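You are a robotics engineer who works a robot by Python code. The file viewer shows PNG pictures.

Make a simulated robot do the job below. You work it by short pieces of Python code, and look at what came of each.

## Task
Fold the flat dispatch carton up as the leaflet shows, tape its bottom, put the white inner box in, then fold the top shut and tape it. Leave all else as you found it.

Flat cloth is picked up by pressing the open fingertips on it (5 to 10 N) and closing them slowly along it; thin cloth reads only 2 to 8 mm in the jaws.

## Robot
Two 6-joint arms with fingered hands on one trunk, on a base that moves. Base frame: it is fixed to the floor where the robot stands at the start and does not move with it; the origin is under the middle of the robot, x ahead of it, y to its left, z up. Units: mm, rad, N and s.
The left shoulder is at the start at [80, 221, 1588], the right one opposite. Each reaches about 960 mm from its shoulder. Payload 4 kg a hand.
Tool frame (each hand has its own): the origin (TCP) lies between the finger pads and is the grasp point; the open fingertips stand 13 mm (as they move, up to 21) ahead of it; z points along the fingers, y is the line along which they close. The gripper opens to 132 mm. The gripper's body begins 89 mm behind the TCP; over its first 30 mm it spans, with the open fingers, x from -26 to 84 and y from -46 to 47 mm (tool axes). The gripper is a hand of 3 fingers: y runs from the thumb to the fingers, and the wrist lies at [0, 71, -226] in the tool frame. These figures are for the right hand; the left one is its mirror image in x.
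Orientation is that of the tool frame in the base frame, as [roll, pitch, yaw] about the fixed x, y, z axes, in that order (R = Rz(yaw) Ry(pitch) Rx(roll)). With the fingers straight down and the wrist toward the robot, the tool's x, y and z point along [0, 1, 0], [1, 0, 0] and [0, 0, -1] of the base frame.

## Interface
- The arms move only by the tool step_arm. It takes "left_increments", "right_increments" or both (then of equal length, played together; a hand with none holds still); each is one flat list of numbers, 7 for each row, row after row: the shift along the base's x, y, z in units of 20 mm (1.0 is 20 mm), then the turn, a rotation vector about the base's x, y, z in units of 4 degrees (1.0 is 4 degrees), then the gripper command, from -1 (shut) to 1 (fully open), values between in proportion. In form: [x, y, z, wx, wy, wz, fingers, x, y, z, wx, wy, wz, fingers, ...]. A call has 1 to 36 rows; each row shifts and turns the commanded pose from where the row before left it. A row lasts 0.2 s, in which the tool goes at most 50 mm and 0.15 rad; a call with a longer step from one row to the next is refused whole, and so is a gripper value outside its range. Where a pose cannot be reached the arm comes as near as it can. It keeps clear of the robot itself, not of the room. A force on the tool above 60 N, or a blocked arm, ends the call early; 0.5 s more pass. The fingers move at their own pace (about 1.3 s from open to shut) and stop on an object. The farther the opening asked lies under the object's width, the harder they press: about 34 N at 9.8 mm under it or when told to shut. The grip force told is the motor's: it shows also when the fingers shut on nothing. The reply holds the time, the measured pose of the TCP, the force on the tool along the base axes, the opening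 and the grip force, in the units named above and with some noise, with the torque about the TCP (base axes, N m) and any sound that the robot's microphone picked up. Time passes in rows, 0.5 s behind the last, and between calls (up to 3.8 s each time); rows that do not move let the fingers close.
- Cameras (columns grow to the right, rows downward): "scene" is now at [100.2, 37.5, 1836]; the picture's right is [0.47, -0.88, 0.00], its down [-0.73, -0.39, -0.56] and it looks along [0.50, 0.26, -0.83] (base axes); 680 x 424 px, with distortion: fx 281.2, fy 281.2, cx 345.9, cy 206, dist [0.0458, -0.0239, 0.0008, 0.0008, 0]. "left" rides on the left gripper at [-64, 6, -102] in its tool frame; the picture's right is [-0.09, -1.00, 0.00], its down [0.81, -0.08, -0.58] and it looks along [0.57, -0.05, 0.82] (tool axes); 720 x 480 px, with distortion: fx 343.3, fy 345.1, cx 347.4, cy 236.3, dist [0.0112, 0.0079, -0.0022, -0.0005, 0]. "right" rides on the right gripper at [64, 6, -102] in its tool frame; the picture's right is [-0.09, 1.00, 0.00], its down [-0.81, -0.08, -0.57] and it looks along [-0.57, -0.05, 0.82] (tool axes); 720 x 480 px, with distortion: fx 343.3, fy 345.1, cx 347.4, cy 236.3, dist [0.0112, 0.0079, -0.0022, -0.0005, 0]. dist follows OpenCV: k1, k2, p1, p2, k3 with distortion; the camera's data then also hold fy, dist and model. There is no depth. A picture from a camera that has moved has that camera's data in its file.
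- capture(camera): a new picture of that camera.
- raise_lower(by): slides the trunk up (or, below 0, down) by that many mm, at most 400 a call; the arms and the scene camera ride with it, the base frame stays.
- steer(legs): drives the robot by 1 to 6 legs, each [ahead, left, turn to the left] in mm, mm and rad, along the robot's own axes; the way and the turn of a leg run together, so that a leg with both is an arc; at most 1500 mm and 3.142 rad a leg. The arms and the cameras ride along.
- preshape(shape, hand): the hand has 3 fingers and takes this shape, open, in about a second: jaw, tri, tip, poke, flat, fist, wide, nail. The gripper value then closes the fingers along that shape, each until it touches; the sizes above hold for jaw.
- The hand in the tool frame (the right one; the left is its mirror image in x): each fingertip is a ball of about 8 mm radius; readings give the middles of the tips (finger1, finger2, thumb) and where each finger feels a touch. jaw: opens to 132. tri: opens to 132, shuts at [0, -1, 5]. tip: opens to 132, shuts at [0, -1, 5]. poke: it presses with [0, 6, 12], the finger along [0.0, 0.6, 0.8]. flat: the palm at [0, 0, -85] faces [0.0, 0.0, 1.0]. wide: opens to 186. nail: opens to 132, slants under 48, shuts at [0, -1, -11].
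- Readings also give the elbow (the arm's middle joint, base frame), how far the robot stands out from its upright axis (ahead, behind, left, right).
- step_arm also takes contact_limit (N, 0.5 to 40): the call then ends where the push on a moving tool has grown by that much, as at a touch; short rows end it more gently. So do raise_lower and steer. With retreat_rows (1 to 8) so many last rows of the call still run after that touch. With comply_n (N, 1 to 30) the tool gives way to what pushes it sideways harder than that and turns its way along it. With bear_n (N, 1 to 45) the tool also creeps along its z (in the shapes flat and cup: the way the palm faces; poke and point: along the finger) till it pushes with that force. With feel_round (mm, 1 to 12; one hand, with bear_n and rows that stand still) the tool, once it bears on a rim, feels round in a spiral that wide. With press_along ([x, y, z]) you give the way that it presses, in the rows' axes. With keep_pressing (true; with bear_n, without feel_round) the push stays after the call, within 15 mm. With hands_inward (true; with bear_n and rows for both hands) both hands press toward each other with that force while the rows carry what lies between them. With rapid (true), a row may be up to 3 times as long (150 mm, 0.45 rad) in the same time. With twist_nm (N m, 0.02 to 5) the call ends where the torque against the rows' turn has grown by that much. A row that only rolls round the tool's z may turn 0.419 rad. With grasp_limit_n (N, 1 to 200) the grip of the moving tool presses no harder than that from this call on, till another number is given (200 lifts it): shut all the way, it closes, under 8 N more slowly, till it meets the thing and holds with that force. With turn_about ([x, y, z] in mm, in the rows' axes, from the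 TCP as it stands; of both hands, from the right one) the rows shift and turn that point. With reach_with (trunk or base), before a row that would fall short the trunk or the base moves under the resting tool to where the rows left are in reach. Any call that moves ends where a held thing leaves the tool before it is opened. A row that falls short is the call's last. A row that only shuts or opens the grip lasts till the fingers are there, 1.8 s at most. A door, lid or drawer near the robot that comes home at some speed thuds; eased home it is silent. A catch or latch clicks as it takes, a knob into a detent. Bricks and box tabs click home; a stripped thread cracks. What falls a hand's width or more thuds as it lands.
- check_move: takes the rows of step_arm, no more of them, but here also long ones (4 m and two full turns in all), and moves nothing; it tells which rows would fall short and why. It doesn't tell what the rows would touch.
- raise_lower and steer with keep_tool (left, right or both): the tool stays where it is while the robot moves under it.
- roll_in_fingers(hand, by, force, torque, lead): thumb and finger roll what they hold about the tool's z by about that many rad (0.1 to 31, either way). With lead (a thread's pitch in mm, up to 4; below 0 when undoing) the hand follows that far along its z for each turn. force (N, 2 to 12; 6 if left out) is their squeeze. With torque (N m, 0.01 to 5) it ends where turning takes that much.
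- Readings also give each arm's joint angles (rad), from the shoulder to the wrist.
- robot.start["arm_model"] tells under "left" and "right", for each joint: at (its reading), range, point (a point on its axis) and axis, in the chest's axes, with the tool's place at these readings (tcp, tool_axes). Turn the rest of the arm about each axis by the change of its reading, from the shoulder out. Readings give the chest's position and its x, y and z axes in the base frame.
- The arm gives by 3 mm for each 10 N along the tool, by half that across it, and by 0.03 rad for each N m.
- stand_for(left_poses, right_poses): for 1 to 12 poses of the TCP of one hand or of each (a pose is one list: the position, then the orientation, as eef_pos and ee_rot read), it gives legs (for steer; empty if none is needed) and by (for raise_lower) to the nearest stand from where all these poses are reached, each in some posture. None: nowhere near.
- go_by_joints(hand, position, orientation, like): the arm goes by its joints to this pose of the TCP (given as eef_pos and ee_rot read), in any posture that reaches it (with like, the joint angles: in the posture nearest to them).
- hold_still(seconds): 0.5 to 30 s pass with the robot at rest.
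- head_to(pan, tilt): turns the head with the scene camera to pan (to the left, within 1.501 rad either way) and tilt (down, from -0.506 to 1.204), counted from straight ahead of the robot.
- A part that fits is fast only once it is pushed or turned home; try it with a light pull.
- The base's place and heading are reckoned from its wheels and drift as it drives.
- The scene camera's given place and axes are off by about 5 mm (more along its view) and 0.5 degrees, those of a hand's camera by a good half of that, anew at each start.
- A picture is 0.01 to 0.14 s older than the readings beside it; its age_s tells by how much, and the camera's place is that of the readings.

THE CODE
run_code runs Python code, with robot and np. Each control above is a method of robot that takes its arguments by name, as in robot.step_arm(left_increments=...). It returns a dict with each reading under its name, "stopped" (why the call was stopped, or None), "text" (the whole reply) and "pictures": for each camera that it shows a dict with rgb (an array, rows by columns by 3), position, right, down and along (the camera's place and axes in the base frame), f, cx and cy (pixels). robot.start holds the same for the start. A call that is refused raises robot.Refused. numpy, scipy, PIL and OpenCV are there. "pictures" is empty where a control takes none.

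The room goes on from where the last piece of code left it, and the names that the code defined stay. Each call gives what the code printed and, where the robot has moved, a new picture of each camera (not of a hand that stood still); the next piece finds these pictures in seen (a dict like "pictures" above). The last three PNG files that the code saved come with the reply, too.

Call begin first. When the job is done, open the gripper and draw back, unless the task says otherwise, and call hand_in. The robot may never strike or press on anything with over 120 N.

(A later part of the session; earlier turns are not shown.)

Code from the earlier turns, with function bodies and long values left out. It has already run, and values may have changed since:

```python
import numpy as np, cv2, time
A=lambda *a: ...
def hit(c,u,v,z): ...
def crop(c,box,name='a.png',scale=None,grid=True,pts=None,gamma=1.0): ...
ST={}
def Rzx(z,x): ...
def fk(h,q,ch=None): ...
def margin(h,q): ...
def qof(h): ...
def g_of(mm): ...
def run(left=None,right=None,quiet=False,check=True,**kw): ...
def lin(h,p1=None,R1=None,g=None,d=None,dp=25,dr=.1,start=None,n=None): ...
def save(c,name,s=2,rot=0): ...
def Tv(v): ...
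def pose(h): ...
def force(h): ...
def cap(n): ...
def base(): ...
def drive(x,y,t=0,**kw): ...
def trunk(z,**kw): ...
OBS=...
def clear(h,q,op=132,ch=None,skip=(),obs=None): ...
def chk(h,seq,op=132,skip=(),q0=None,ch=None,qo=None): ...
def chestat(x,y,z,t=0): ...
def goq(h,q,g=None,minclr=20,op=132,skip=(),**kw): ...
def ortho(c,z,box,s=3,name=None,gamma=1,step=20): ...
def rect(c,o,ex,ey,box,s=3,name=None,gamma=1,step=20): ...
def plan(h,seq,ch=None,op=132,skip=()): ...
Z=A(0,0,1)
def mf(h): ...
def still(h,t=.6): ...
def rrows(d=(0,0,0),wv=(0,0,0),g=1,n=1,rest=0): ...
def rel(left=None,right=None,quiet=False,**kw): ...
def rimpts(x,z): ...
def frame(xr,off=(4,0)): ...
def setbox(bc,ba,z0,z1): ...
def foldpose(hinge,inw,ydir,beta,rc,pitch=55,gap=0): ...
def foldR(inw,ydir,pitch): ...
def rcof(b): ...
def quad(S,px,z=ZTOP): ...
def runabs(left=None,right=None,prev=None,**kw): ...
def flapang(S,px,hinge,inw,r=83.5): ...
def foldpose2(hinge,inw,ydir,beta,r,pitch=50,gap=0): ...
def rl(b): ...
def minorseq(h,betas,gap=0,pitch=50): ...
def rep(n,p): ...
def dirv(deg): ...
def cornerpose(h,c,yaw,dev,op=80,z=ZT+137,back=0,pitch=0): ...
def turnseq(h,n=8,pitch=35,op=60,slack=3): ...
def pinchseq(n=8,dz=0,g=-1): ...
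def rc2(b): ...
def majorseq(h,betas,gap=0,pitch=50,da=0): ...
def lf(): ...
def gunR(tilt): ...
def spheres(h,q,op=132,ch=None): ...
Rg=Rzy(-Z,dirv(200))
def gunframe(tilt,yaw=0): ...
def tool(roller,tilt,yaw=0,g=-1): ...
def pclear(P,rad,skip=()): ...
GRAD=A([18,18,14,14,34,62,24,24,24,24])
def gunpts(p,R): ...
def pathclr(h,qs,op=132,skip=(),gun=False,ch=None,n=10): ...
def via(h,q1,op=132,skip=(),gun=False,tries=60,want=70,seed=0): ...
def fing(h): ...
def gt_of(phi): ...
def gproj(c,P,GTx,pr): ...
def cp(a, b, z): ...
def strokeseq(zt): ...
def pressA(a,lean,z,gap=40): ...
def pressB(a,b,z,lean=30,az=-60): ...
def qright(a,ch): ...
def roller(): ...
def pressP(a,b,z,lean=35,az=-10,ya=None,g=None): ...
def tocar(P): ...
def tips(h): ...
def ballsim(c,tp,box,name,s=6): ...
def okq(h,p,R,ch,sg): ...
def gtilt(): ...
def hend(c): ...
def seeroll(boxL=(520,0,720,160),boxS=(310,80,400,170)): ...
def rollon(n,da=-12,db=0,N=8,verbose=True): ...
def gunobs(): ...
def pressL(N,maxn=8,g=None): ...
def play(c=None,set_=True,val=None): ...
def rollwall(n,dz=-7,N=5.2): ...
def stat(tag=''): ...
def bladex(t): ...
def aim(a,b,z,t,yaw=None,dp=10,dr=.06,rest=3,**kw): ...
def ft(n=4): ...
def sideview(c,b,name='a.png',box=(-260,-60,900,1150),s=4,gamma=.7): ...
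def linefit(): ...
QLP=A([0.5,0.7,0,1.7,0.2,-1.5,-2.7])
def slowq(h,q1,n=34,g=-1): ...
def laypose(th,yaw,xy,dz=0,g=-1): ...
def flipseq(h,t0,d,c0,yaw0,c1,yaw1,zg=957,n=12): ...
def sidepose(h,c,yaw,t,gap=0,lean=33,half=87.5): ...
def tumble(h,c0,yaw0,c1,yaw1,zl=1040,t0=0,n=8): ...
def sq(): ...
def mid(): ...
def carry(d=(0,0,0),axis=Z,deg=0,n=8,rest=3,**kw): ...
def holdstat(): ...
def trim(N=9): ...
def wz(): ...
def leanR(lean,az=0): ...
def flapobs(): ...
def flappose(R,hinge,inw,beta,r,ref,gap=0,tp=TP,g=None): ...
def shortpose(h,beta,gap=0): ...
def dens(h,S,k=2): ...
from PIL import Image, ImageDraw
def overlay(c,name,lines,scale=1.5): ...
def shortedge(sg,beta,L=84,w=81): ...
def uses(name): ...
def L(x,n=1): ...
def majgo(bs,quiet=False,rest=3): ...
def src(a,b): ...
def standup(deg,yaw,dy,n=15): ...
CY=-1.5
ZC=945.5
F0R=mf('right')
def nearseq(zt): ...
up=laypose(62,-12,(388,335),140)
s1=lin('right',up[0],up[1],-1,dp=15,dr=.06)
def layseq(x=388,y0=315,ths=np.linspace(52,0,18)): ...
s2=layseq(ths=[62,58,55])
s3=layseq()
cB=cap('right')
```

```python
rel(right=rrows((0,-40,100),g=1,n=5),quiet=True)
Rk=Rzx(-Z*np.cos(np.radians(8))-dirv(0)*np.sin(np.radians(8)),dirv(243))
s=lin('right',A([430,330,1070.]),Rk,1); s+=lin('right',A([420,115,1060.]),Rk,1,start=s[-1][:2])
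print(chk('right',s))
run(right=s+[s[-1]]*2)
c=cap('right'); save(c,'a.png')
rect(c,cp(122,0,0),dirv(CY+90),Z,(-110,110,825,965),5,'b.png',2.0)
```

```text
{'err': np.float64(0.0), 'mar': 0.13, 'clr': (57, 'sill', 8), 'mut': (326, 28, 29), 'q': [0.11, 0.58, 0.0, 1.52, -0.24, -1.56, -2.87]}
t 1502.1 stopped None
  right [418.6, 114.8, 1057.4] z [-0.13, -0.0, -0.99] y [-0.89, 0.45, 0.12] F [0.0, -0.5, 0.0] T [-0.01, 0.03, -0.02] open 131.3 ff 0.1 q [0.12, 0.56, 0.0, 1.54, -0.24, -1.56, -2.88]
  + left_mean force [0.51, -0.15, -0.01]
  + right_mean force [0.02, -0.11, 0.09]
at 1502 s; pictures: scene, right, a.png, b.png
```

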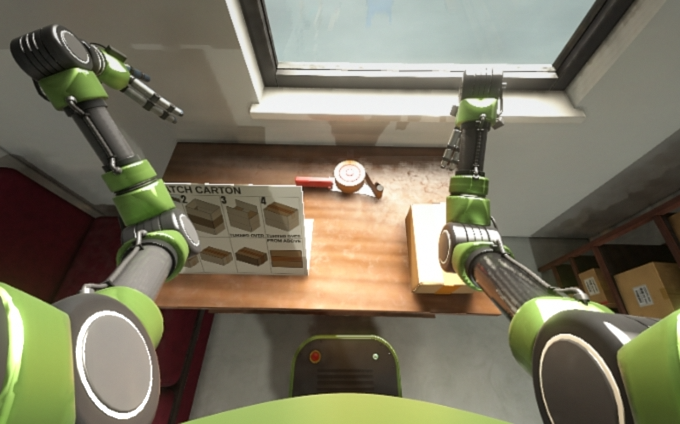

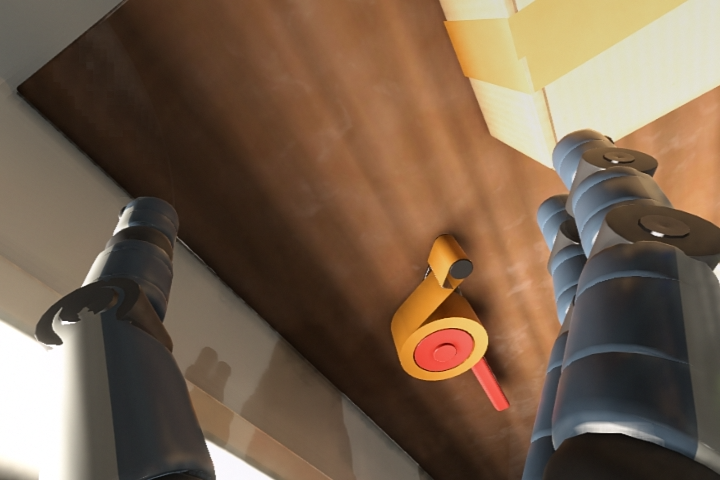

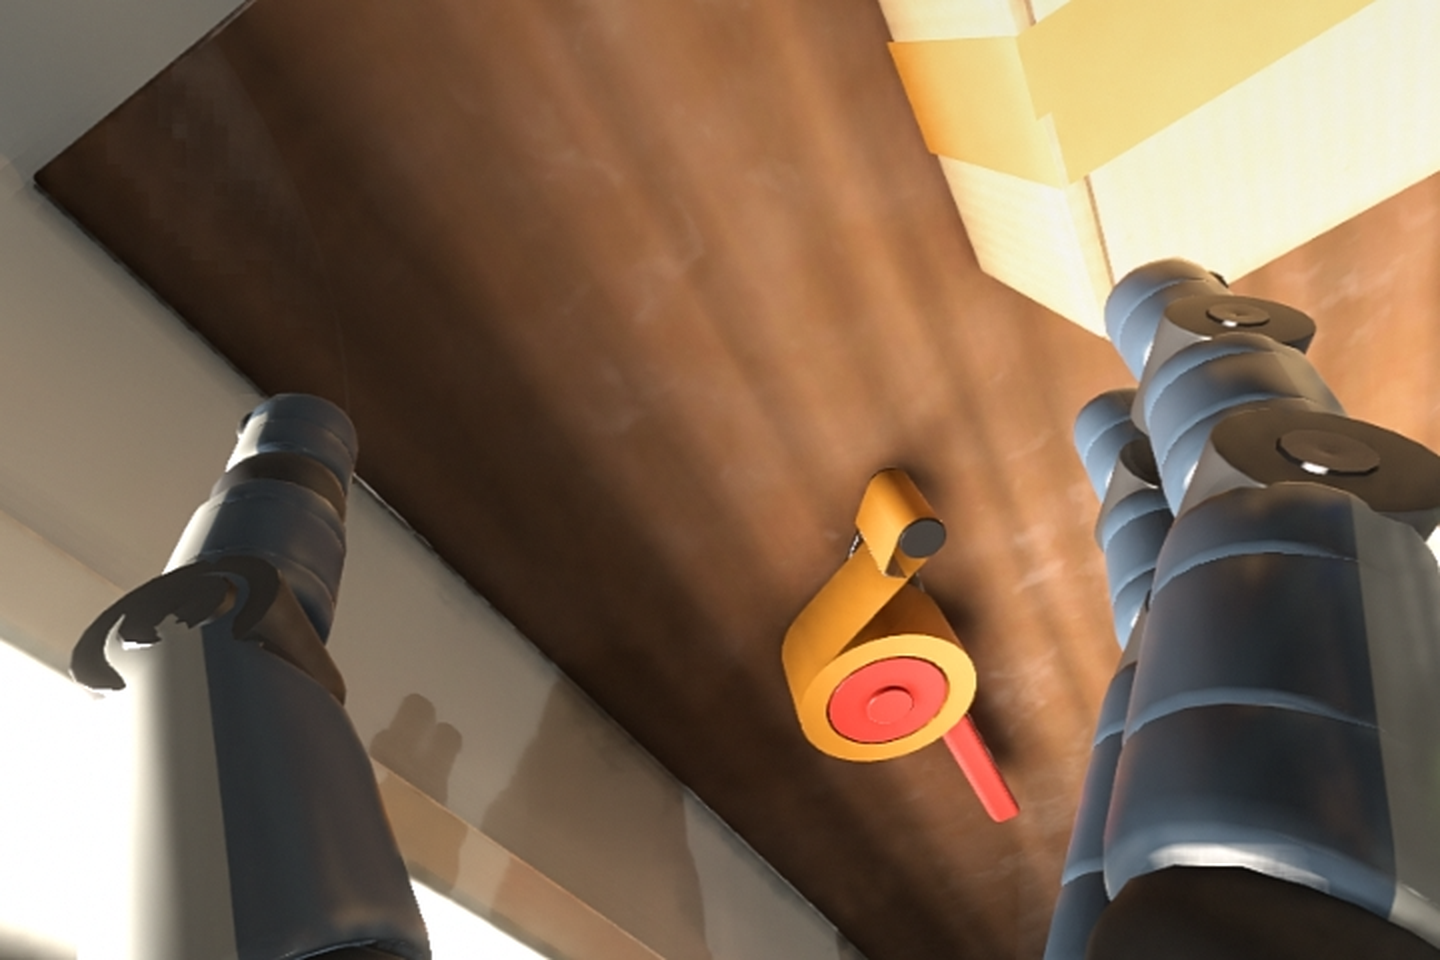

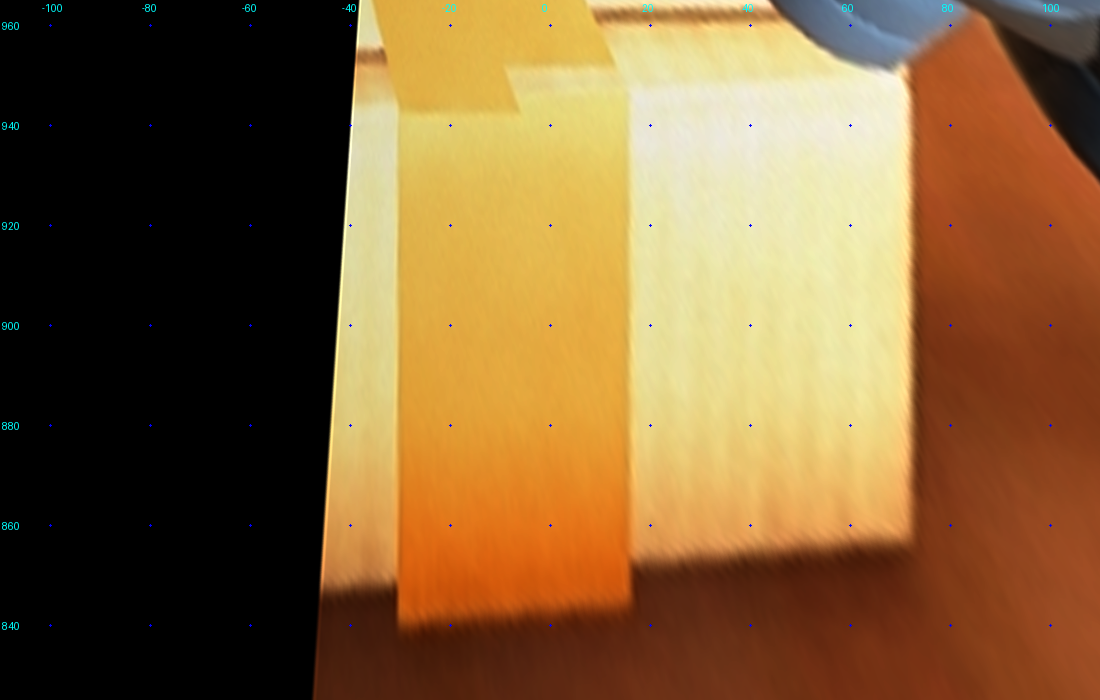

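```python
print('table corner',hit(c,17.5,89,838))
s=lin('right',A([280,40,1110.]),Rzx(-Z,dirv(240)),1); print(chk('right',s))
run(right=s+[s[-1]]*2,quiet=True)
c=cap('right'); ortho(c,ZC,(20,330,30,270),3,'b.png',1.6)
```

```text
table corner [611.951 -22.063 838.   ]
{'err': np.float64(1.4), 'mar': 0.0, 'clr': (93, 'sill', 8), 'mut': (379, 28, 28), 'q': [0.34, 0.31, 0.0, 2.12, -0.12, -1.74, -3.0]}
at 1504 s; pictures: scene, right, b.png
```

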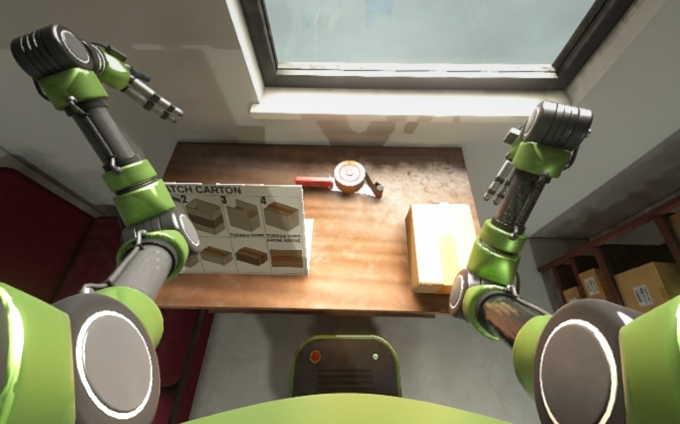

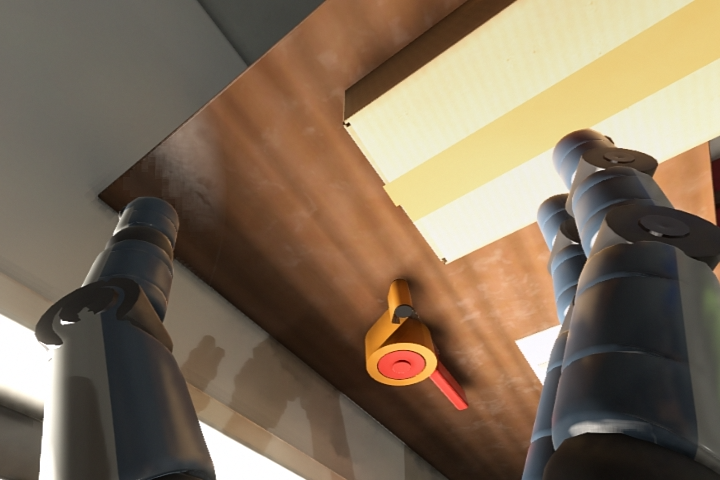

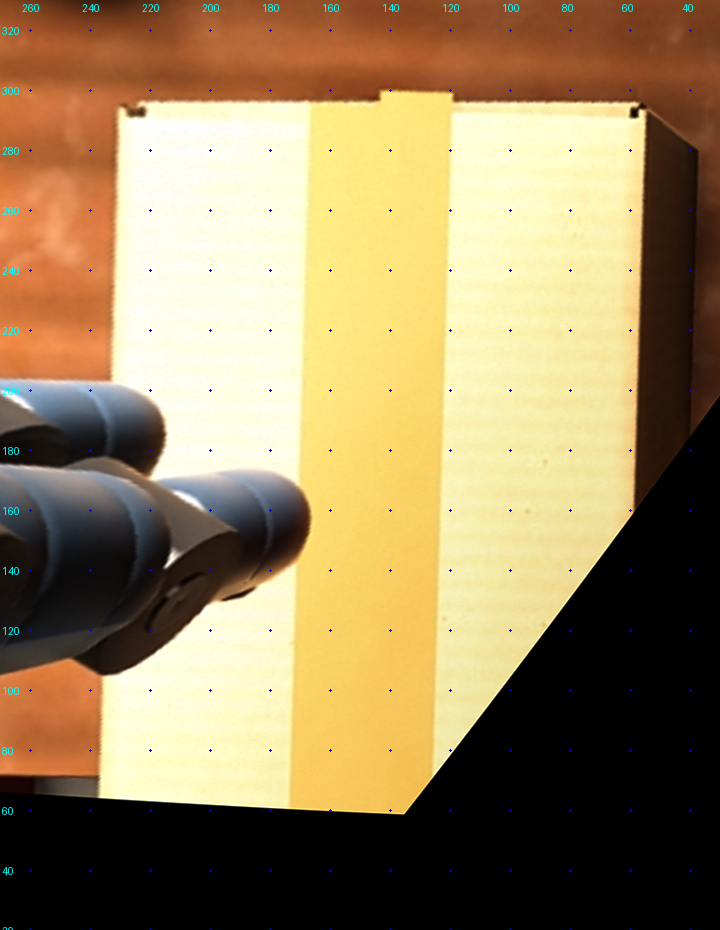

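```python
print('corner',hit(c,98,196,838),'right edge',hit(c,325,0,838),'front edge',hit(c,709,143,838),hit(c,716,225,838),'lfoot',hit(c,515,341,839),'hub',hit(c,400,366,893))
cS=cap('scene')
for nm,uv in dict(FR=(462,147.5),FL=(178,142.5),NR=(503,315),lfoot_far=(313,219),lfoot_near=(309,275)).items(): print(nm,hit(cS,*uv,838))
print('hub',hit(cS,350,173,893))
print(OBS['table'],OBS['lfoot'],OBS['leaflet'])
print(robot.start['pictures'].keys())
st=robot.start['pictures']['scene']; Image.fromarray(st['rgb']).resize((1360,848),Image.LANCZOS).save('a.png')
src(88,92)
```

```text
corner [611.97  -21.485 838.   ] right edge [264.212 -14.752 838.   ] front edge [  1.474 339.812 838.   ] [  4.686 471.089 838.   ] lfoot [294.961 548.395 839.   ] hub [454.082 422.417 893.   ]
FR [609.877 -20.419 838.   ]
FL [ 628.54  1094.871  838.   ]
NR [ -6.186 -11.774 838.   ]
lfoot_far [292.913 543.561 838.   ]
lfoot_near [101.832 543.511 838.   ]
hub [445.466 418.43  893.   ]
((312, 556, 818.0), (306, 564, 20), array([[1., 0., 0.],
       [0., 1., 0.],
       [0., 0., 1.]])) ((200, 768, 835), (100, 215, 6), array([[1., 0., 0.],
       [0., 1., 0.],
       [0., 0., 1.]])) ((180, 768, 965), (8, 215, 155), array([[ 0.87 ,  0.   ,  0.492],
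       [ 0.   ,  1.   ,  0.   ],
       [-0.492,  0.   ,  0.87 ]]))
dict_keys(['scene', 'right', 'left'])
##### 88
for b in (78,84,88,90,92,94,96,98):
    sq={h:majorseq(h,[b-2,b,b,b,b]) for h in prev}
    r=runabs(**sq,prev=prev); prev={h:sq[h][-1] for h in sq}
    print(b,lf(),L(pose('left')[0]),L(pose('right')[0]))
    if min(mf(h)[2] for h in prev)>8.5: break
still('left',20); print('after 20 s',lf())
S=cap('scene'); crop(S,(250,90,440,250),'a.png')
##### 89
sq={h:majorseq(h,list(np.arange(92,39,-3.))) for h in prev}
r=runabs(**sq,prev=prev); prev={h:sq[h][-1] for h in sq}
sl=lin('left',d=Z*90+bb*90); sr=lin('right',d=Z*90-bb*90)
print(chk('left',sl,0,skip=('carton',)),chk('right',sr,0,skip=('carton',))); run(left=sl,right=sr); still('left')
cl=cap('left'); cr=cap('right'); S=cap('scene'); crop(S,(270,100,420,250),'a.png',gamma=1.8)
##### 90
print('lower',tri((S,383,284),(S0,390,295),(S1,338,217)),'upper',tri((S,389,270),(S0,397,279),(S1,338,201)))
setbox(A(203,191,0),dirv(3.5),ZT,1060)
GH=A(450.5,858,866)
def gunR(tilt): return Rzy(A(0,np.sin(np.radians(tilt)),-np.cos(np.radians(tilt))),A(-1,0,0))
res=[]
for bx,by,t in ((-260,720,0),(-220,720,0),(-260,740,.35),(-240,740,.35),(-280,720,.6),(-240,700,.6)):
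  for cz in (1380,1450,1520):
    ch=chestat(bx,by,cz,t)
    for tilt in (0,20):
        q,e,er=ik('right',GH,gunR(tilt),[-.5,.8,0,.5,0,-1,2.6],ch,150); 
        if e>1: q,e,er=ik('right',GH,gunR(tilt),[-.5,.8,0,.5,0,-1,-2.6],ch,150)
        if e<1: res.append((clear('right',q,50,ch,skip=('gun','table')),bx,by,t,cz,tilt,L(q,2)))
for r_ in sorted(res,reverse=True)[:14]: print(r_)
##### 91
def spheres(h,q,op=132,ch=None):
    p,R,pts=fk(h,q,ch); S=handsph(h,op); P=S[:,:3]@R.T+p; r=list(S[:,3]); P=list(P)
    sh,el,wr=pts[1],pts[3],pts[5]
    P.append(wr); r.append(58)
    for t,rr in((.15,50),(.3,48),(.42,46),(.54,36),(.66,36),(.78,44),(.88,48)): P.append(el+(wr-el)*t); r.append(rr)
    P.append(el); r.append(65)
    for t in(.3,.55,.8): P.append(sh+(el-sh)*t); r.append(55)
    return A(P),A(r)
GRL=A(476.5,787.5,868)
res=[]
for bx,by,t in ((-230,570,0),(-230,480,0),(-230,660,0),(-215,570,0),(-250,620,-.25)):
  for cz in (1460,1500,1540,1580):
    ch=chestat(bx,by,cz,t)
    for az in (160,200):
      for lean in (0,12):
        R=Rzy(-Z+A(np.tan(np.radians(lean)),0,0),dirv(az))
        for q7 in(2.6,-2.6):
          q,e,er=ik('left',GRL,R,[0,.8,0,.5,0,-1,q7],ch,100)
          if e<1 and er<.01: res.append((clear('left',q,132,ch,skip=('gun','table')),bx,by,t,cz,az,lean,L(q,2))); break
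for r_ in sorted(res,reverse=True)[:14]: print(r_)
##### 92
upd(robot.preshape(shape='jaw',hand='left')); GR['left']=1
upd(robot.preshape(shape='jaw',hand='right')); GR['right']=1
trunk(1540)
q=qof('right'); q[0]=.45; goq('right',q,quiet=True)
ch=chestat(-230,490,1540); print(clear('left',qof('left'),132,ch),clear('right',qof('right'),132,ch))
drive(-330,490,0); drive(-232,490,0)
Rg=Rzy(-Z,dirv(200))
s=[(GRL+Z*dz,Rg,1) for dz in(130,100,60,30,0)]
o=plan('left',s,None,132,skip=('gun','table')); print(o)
at 1504 s; pictures: a.png
```

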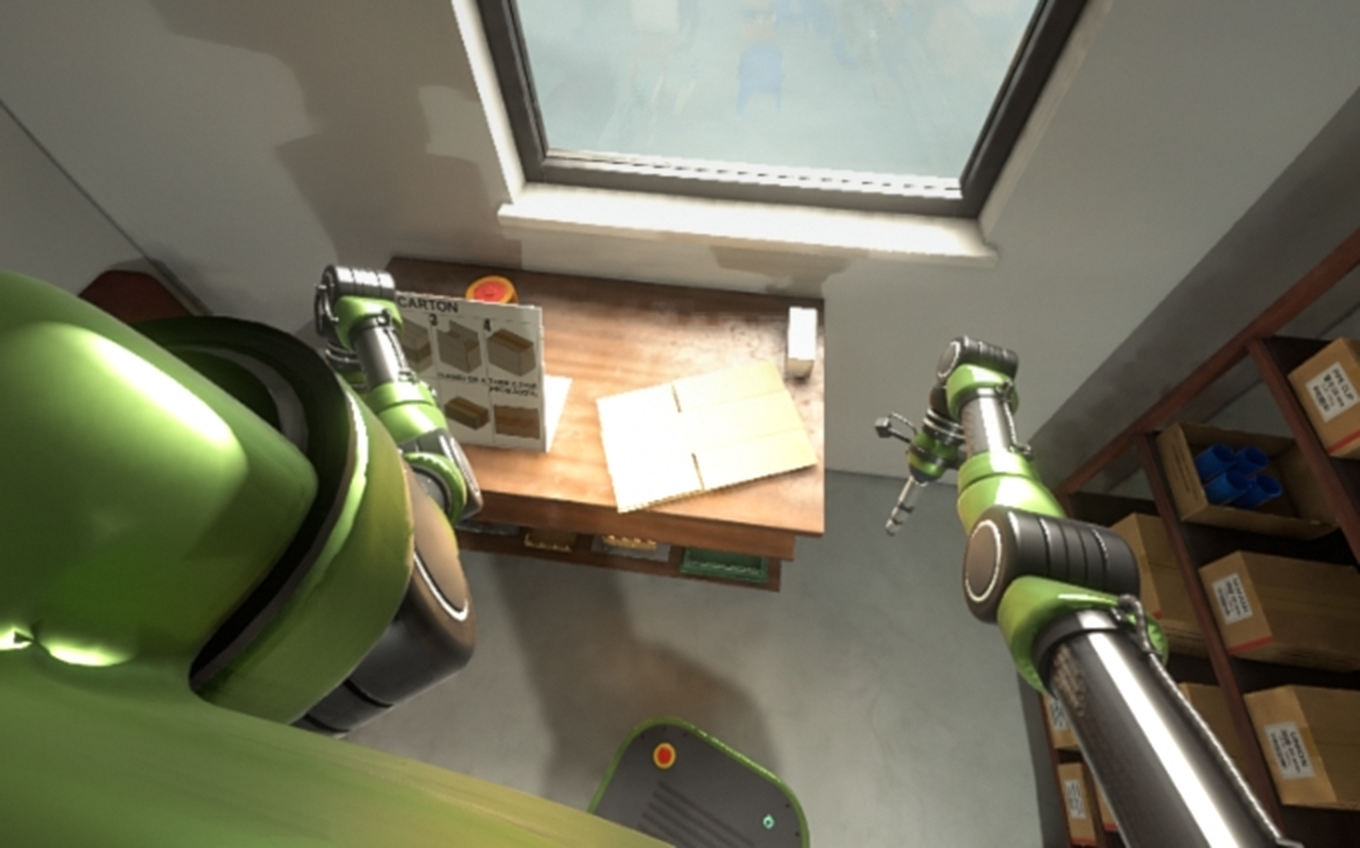

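```python
def homefit(cur):
    import cv2
    st=robot.start['pictures']['scene']
    K=np.array([[281.2,0,345.9],[0,281.2,206],[0,0,1.]]); D=np.array([0.0458,-0.0239,0.0008,0.0008,0])
    def h0(u,v,z):
        x,y=cv2.undistortPoints(np.array([[[u,v]]],float),K,D)[0,0]
        d=np.array(st['right'])*x+np.array(st['down'])*y+np.array(st['along']); P=np.array(st['position'],float)
        return (P+d*(z-P[2])/d[2])[:2]
    ref=dict(FR=(411.5,149.3),FL=(196,127.7),NR=(411.8,266.3),lfoot_far=(285.3,189),lfoot_near=(273,225))
    ks=[k for k in ref if k in cur]
    P=np.array([h0(*ref[k],838) for k in ks]); Q=np.array([cur[k][:2] for k in ks])
    Pc,Qc=P-P.mean(0),Q-Q.mean(0); th=np.arctan2((Pc[:,0]*Qc[:,1]-Pc[:,1]*Qc[:,0]).sum(),(Pc*Qc).sum())
    Rm=np.array([[np.cos(th),-np.sin(th)],[np.sin(th),np.cos(th)]])
    print('residuals',(Pc@Rm.T-Qc).round(0).tolist())
    return (h0(245.6,145.6,893)-P.mean(0))@Rm.T+Q.mean(0)
cur={nm:hit(cS,*uv,838) for nm,uv in dict(FR=(462,147.5),FL=(178,142.5),NR=(503,315),lfoot_far=(313,219),lfoot_near=(309,275)).items()}
print(homefit(cur))
st=robot.start['pictures']['scene']; Image.fromarray(st['rgb']).crop((220,125,280,165)).resize((960,640),Image.BICUBIC).save('a.png')
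```

```text
residuals [[-2.0, 1.0], [0.0, 1.0], [-0.0, -3.0], [-1.0, -2.0], [3.0, 3.0]]
[480.513 767.094]
at 1504 s; pictures: a.png
```

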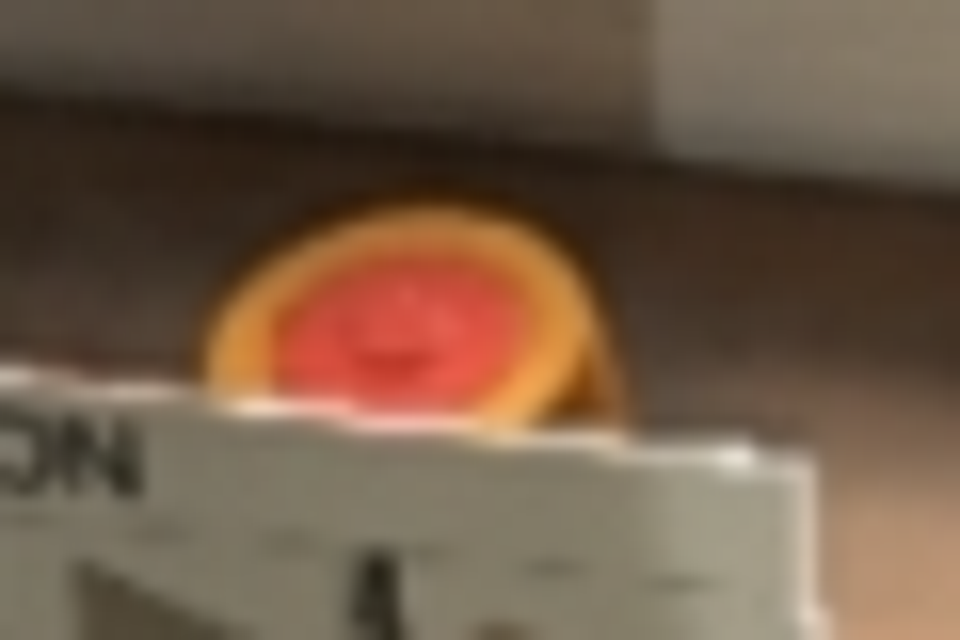

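```python
trunk(1540)
QRP2=A([0.45,0.55,0,1.9,0.1,-1.6,-2.7])
print(pathclr('right',[qof('right'),QRP2]),fk('right',QRP2)[0])
goq('right',QRP2,g=1)
for y in np.linspace(428,125,4):
    c_=chestat(-238,y,1540); print(clear('left',qof('left'),132,c_),clear('right',qof('right'),132,c_))
drive(-240,122)
print(base())
s=[(A([452,420,870.])+Z*dz,Rg,1) for dz in(130,100,60,30,0)]
o=plan('left',s,None,132,skip=('gun','table')); print(o)
```

```text
chest [-237.069  430.597 1538.6  ] None
(179, 'wall') [ 389.753   10.692 1275.021]
{'err': np.float64(0.0), 'mar': 0.06, 'clr': (179, 'wall', 8), 'mut': (389, 28, 28), 'q': [0.45, 0.55, 0.0, 1.9, 0.1, -1.6, -2.7]}
t 1507.8 stopped None
  right [389.9, 11.2, 1276.2] z [0.3, 0.25, -0.92] y [-0.76, 0.65, -0.07] F [0.1, -0.0, 0.4] T [-0.01, -0.01, -0.03] open 131.3 ff 0.1 q [0.46, 0.55, 0.0, 1.9, 0.11, -1.6, -2.7]
(129, 'wall', 8) (179, 'wall', 8)
(129, 'wall', 8) (179, 'wall', 8)
(129, 'wall', 8) (179, 'wall', 8)
(129, 'wall', 8) (179, 'wall', 8)
base (array([-246.34 ,  127.314]), -0.0020000000000000018) None
(array([-246.34 ,  127.314]), -0.0020000000000000018)
[{'mar': 0.17, 'sing': 0.53, 'jump': 0.23, 'q0': [0.09, 0.49, 0.0, 1.19, -0.2, -1.0, -2.84], 'q1': [0.09, 0.63, 0.0, 0.55, -0.33, -0.53, -2.65], 'clr': (35, 'sill', 8)}]
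at 1511 s; pictures: scene, right, left
```

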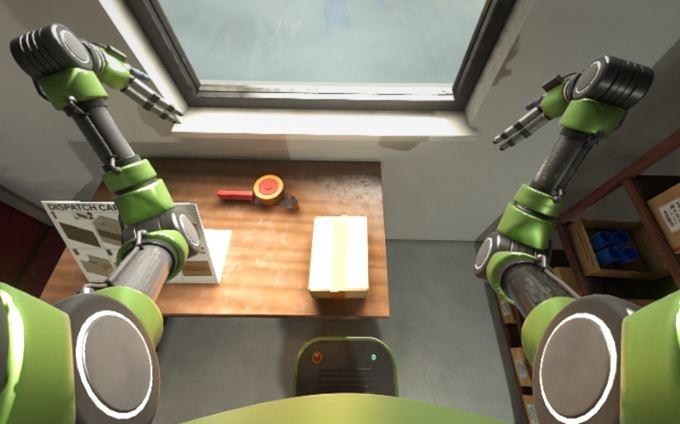

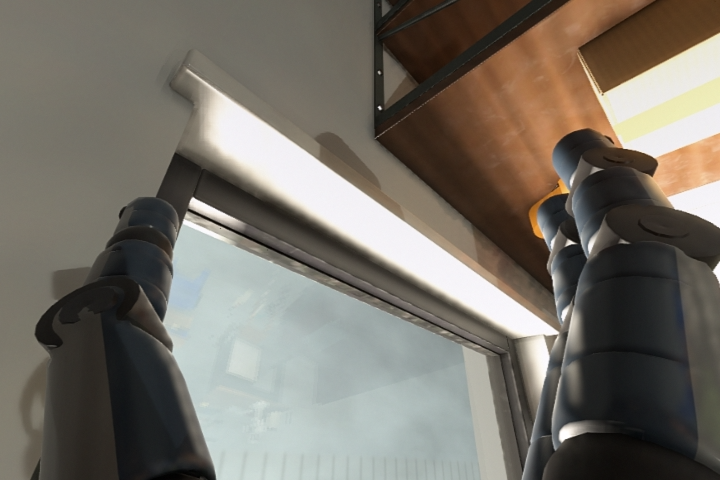

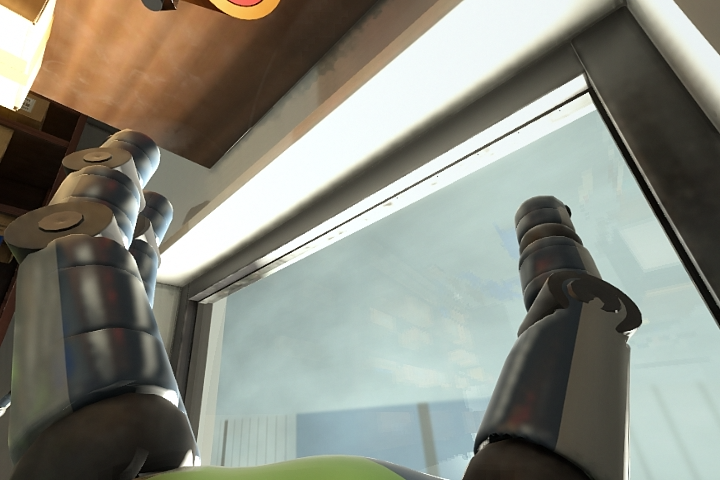

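```python
trunk(1515)
qL=okq('left',A([432,420,1010.]),Rg,None,-1); print(qL.round(2),margin('left',qL),pathclr('left',[qof('left'),qL]))
goq('left',qL,g=1)
still('left')
cl=cap('left'); ortho(cl,889,(360,540,290,580),4,'a.png',.9)
cS=cap('scene'); print(hit(cS,268,186,893))
```

```text
chest [-243.554  127.343 1515.7  ] None
[ 0.1   0.44  0.    1.37 -0.18 -1.13 -2.87] 0.13578222454646038 (46, 'sill')
{'err': np.float64(0.0), 'mar': 0.14, 'clr': (43, 'sill', 8), 'mut': (367, 28, 28), 'q': [0.1, 0.44, 0.0, 1.37, -0.18, -1.13, -2.87]}
t 1514.8 stopped None
  left [434.6, 416.5, 1010.8] z [-0.0, -0.0, -1.0] y [-0.94, -0.34, 0.0] F [-0.0, -0.4, 0.6] T [0.04, 0.02, 0.01] open 130.5 ff 0.0 q [0.09, 0.43, 0.0, 1.39, -0.18, -1.14, -2.87]
[432.484 410.939 893.   ]
at 1515 s; pictures: scene, right, left, a.png
```

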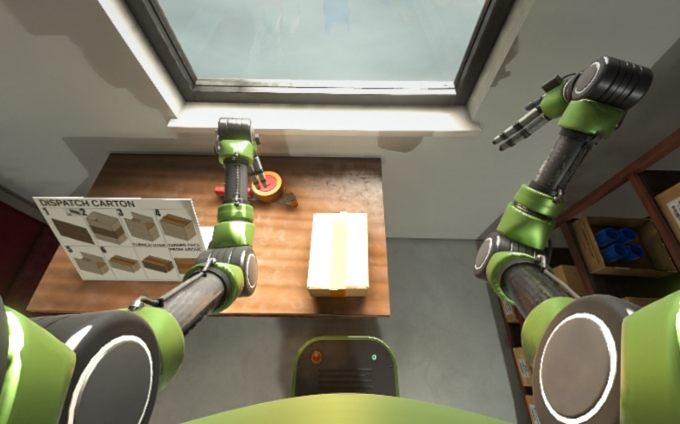

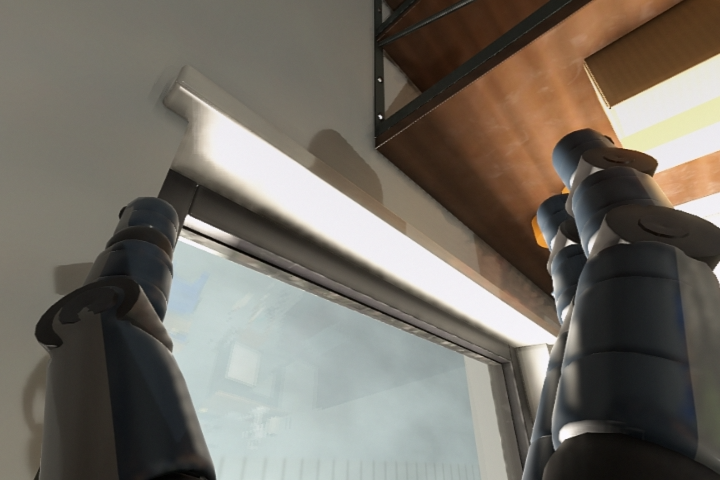

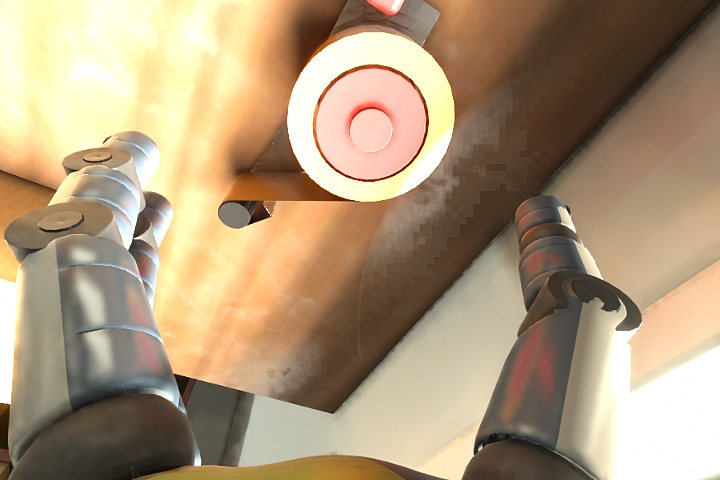

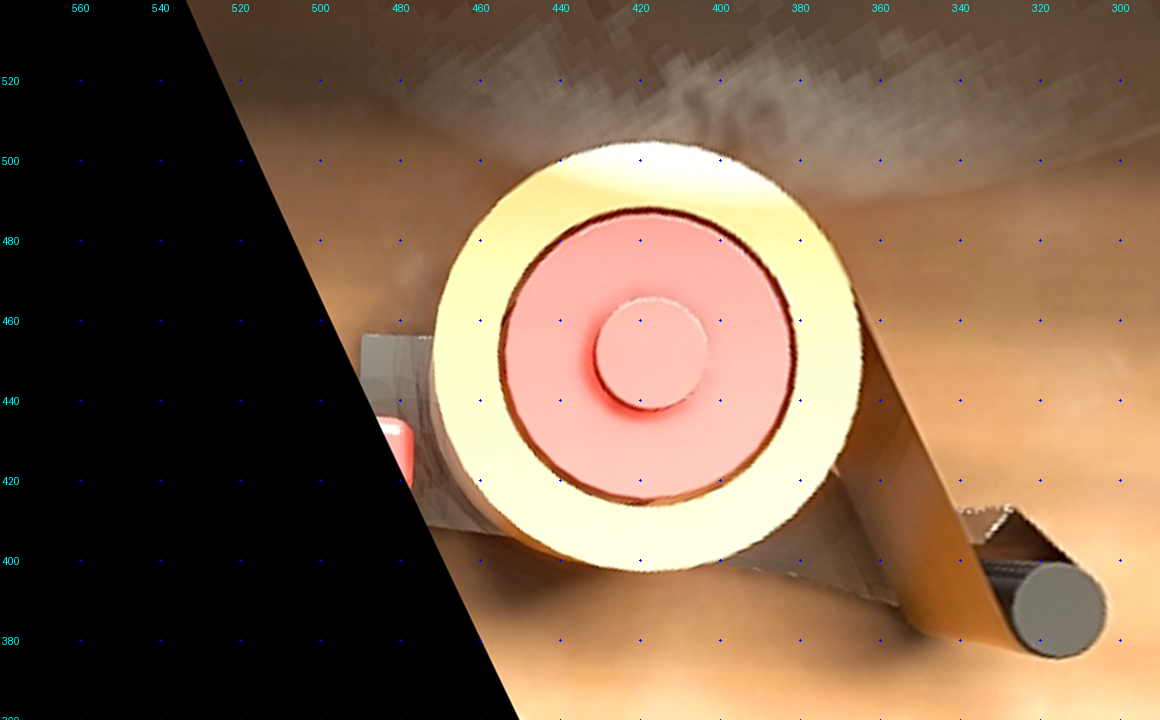

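```python
GS=A([451.3,418.,870])
s=lin('left',A([445,418,965.]),Rg,1,dp=15); s+=lin('left',GS+Z*50,Rg,1,dp=15,start=s[-1][:2]); print(chk('left',s,132,skip=('gun','table')))
run(left=s+[s[-1]]*2,quiet=True)
r=run(left=lin('left',GS,Rg,1,dp=8),contact_limit=4)
if not ST.get('stopped'):
    rel(left=rrows(g=g_of(118),n=1,rest=2),quiet=True)
    r=rel(left=rrows(g=-1,n=3,rest=3),grasp_limit_n=30); PG0=pose('left')[0]
    r=rel(left=rrows((0,0,25),g=-1,n=6,rest=4)); print(still('left',2),Tv(ST['left_ft_torque']))
```

```text
{'err': np.float64(0.0), 'mar': 0.14, 'clr': (41, 'sill', 9), 'mut': (368, 28, 28), 'q': [0.09, 0.5, 0.0, 1.0, -0.22, -0.84, -2.79]}
t 1519.8 stopped None
  left [453.3, 420.8, 870.1] z [0.0, 0.0, -1.0] y [-0.94, -0.35, -0.0] F [-0.2, -0.0, 1.0] T [-0.02, 0.02, -0.01] open 130.5 ff 0.0 q [0.09, 0.55, 0.0, 0.79, -0.28, -0.67, -2.72]
t 1523.0 stopped None
  left [453.5, 420.9, 869.8] z [-0.0, 0.0, -1.0] y [-0.94, -0.35, 0.0] F [0.5, 0.5, -0.8] T [-0.05, 0.1, -0.03] open 99.1 ff 29.8 q [0.09, 0.55, 0.0, 0.79, -0.28, -0.67, -2.72]
  + left_mean force [0.15, 0.23, -0.03]
  + left_touch [[-10.2, 53.5, 5.7], [10.7, 54.8, 5.6], [0.0, -49.9, 4.1]]
  + right_mean force [0.11, 0.15, -0.02]
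t 1525.1 stopped None
  left [452.4, 419.9, 895.8] z [0.0, 0.0, -1.0] y [-0.94, -0.35, -0.0] F [-0.8, -0.0, -4.8] T [-0.0, -0.04, -0.03] open 99.1 ff 29.9 q [0.09, 0.51, 0.0, 0.94, -0.25, -0.77, -2.76]
  + left_mean force [-0.15, 0.12, -3.78]
  + left_touch [[-9.6, 53.0, 6.0], [10.9, 54.7, 5.9], [-0.2, -49.5, 3.9]]
  + right_mean force [-0.29, 0.31, 0.32]
[ 0.075  0.057 -4.2  ] [-0.019  0.007  0.01 ]
at 1527 s; pictures: scene, left
```

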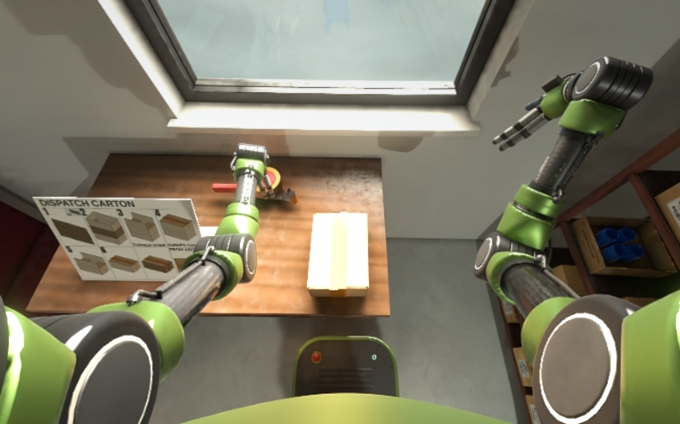

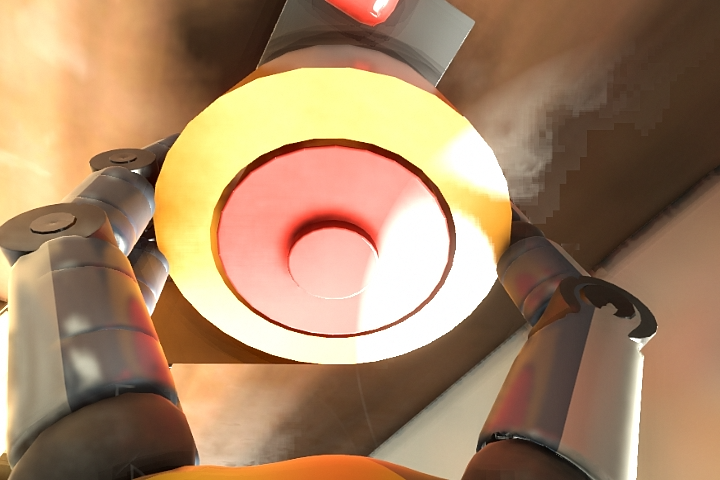

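```python
trunk(1540)
run(left=lin('left',A([445,421,940.]),Rg,g=-1,dp=10),quiet=True)
okk=True
for s_ in np.linspace(0,1,7):
    c_=chestat(-246+s_*14,127+s_*355,1540); cl_=clear('left',qof('left'),100,c_,skip=('gun',)); cr_=clear('right',qof('right'),132,c_)
    print(fk('left',qof('left'),c_)[0].round(),cl_,cr_); okk&=min(cl_[0],cr_[0])>25
c_=chestat(-232,482,1540)
print(plan('left',[(A([481,775,870.])+Z*dz,Rg,-1) for dz in(70,40,20,0)],c_,132,skip=('gun','table')))
if okk:
    drive(-232,482); print(pose('left')[0],force('left'),ST.get('heard'))
```

```text
chest [-240.393  126.377 1537.3  ] None
[440. 423. 946.] (57, 'sill', 10) (188, 'wall', 8)
[442. 483. 946.] (55, 'sill', 10) (186, 'wall', 8)
[445. 542. 946.] (52, 'sill', 10) (183, 'wall', 8)
[447. 601. 946.] (50, 'sill', 10) (181, 'wall', 8)
[449. 660. 946.] (48, 'sill', 10) (179, 'wall', 8)
[452. 719. 946.] (49, 'sill', 10) (176, 'wall', 8)
[454. 778. 946.] (52, 'leaflet', 24) (174, 'wall', 8)
[{'mar': 0.18, 'sing': 0.37, 'jump': 0.36, 'q0': [0.08, 0.57, 0.0, 0.88, -0.24, -0.78, -2.77], 'q1': [0.09, 0.81, 0.0, 0.21, -0.48, -0.37, -2.49], 'clr': (49, 'leaflet', 23)}]
base (array([-230.707,  479.988]), 0.0020000000000000018) None
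[459.587 772.924 941.4  ] [ 0.083 -0.351 -3.7  ] None
at 1532 s; pictures: scene, right, left
```

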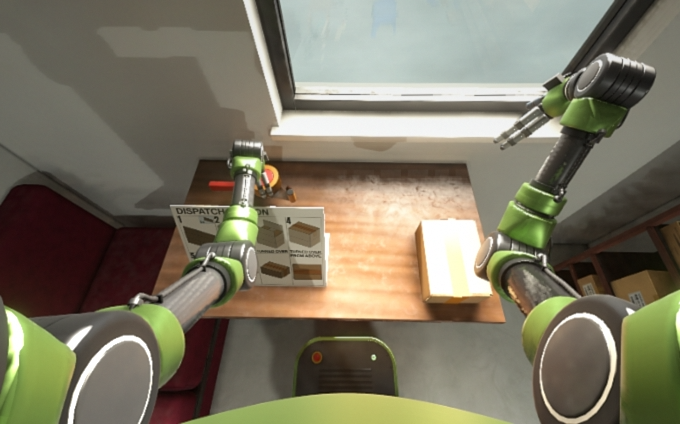

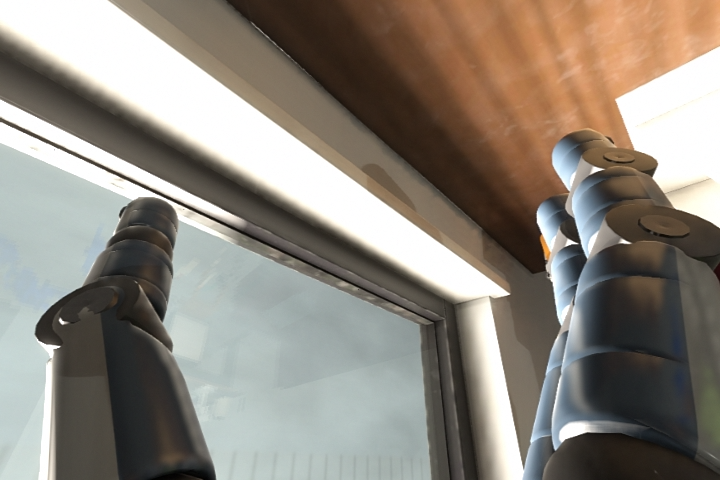

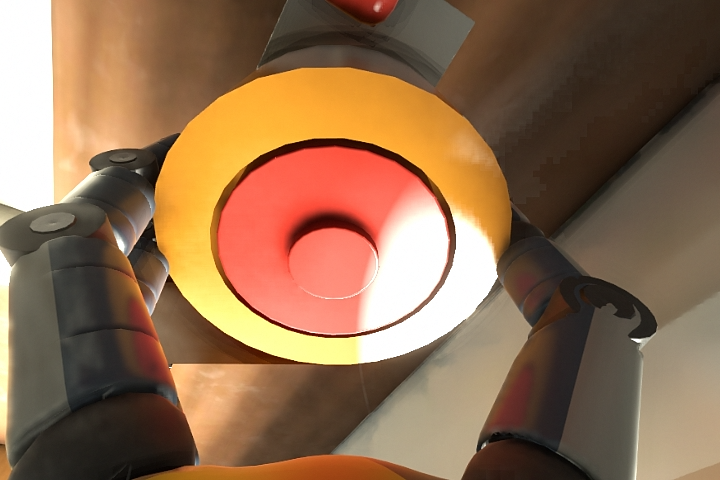

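```python
cS=cap('scene'); crop(cS,(140,140,520,335),'a.png')
cur={nm:hit(cS,*uv,838) for nm,uv in dict(FR=(465.5,164),FL=(200,160),NR=(505,323),lfoot_far=(328.5,234),lfoot_near=(327,287)).items()}
print(cur); print(homefit(cur))
```

```text
{'FR': array([605.55 , -19.888, 838.   ]), 'FL': array([ 629.44 , 1090.729,  838.   ]), 'NR': array([ -7.338,  -9.696, 838.   ]), 'lfoot_far': array([288.634, 541.   , 838.   ]), 'lfoot_near': array([ 98.901, 540.154, 838.   ])}
residuals [[-1.0, -1.0], [-1.0, 3.0], [-2.0, -5.0], [1.0, -1.0], [4.0, 5.0]]
[479.059 765.187]
at 1532 s; pictures: a.png
```

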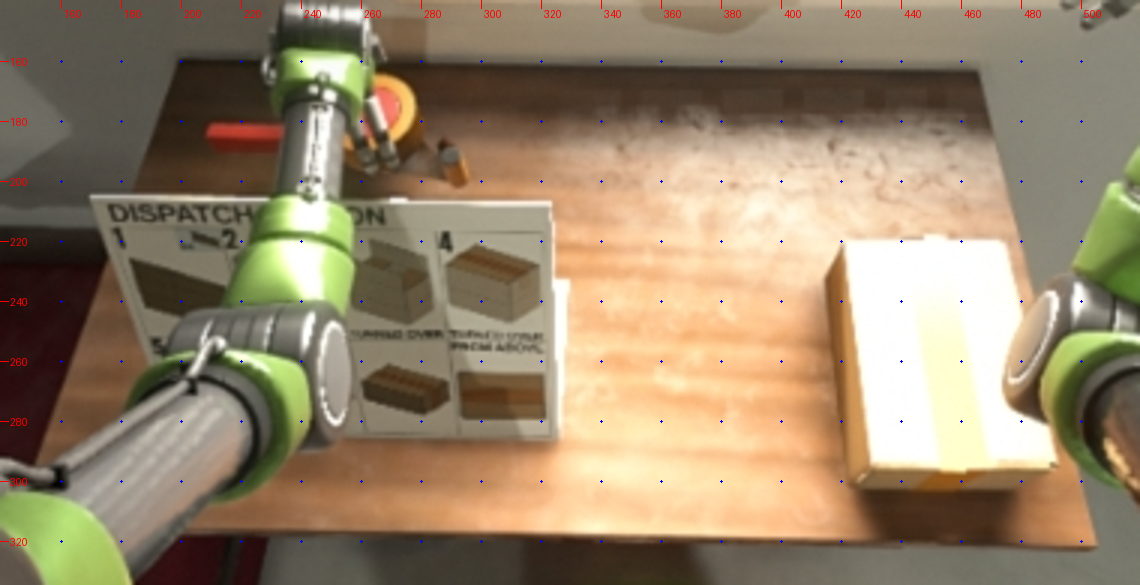

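```python
c_=chestat(*base()[0],1528,base()[1])
print(plan('left',[(A([478,774,868.])+Z*dz,Rg,-1) for dz in(70,40,20,0)],c_,132,skip=('gun','table')))
trunk(1528)
s=lin('left',A([478,774,882.]),Rg,g=-1,dp=8); print(chk('left',s,100,skip=('gun','table')))
run(left=s+[s[-1]]*3)
for i in range(16):
    r=rel(left=rrows((0,0,-1.5),g=-1,n=1,rest=2),quiet=True); f=mf('left')
    if f[2]>-1: break
print(pose('left')[0],f,ST.get('heard'))
```

```text
[{'mar': 0.22, 'sing': 0.53, 'jump': 0.17, 'q0': [0.09, 0.54, 0.0, 0.95, -0.23, -0.83, -2.78], 'q1': [0.09, 0.67, 0.0, 0.52, -0.34, -0.53, -2.65], 'clr': (33, 'leaflet', 23)}]
chest [-225.803  479.973 1529.8  ] None
{'err': np.float64(0.0), 'mar': 0.21, 'clr': (34, 'leaflet', 23), 'mut': (368, 28, 28), 'q': [0.09, 0.62, 0.0, 0.64, -0.29, -0.6, -2.7]}
t 1535.1 stopped None
  left [478.7, 772.3, 882.3] z [0.0, 0.0, -1.0] y [-0.94, -0.34, -0.0] F [1.0, 0.6, -3.9] T [-0.0, -0.06, 0.01] open 99.1 ff 30.0 q [0.09, 0.6, 0.0, 0.69, -0.29, -0.62, -2.7]
  + left_mean force [0.0, -0.4, -4.11]
  + left_touch [[-9.7, 54.7, 5.8], [10.1, 55.3, 6.1], [0.2, -49.3, 3.8]]
  + right_mean force [-0.16, 0.26, -0.18]
[479.627 771.426 869.3  ] [-0.127 -0.742  2.79 ] None
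at 1543 s; pictures: scene, right, left
```

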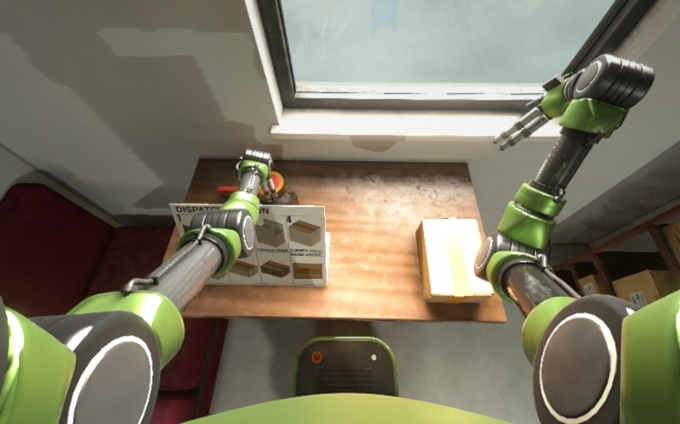

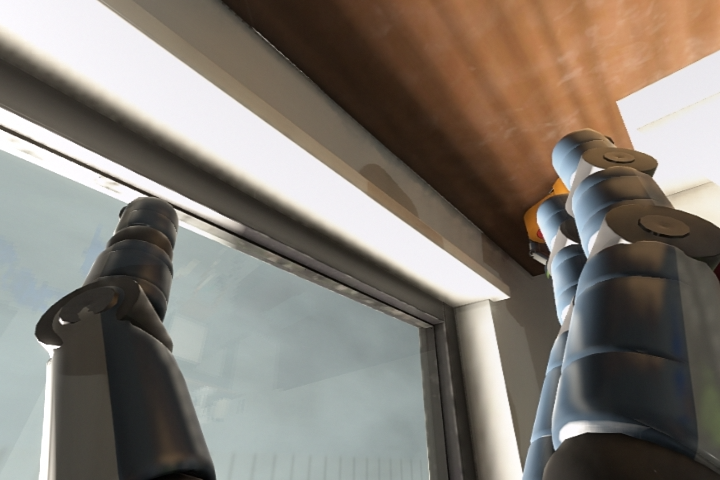

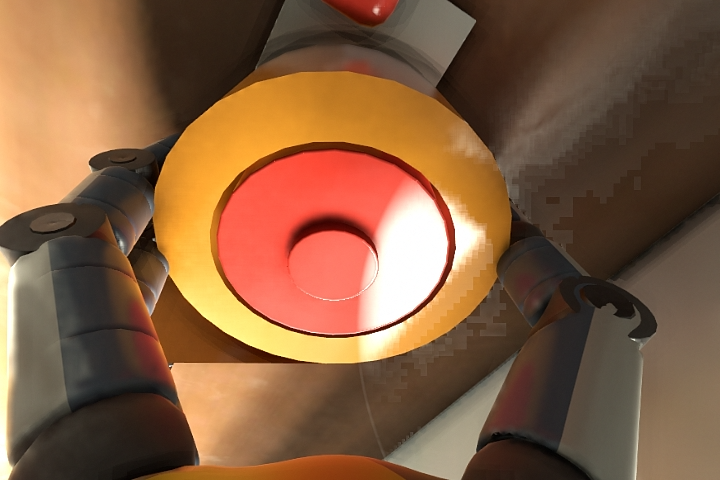

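```python
rel(left=rrows(g=1,n=3,rest=2),quiet=True,grasp_limit_n=200); print(ST.get('heard'))
s=lin('left',A([474,772,925.]),Rg,1,dp=12); s+=lin('left',A([450,772,1020.]),Rg,1,dp=15,start=s[-1][:2]); print(chk('left',s,132,skip=('gun','table')))
run(left=s+[s[-1]]*2)
cl=cap('left'); ortho(cl,889,(380,580,640,930),3,'a.png',.7)
OBS['gun']=((470,810,860),(65,150,32),np.eye(3))
print(pathclr('left',[qof('left'),QLP]))
```

```text
None
{'err': np.float64(0.0), 'mar': 0.14, 'clr': (34, 'leaflet', 23), 'mut': (367, 28, 28), 'q': [0.1, 0.45, 0.0, 1.35, -0.18, -1.12, -2.86]}
t 1549.8 stopped None
  left [449.9, 770.4, 1015.8] z [0.0, 0.0, -1.0] y [-0.94, -0.34, -0.0] F [-0.9, 0.7, 0.0] T [0.03, 0.01, 0.02] open 132.1 ff 0.1 q [0.09, 0.43, 0.0, 1.36, -0.19, -1.11, -2.86]
  + left_mean force [-0.21, 0.13, -0.08]
  + right_mean force [-0.12, -0.3, 0.08]
(77, 'sill')
at 1550 s; pictures: scene, left, a.png
```

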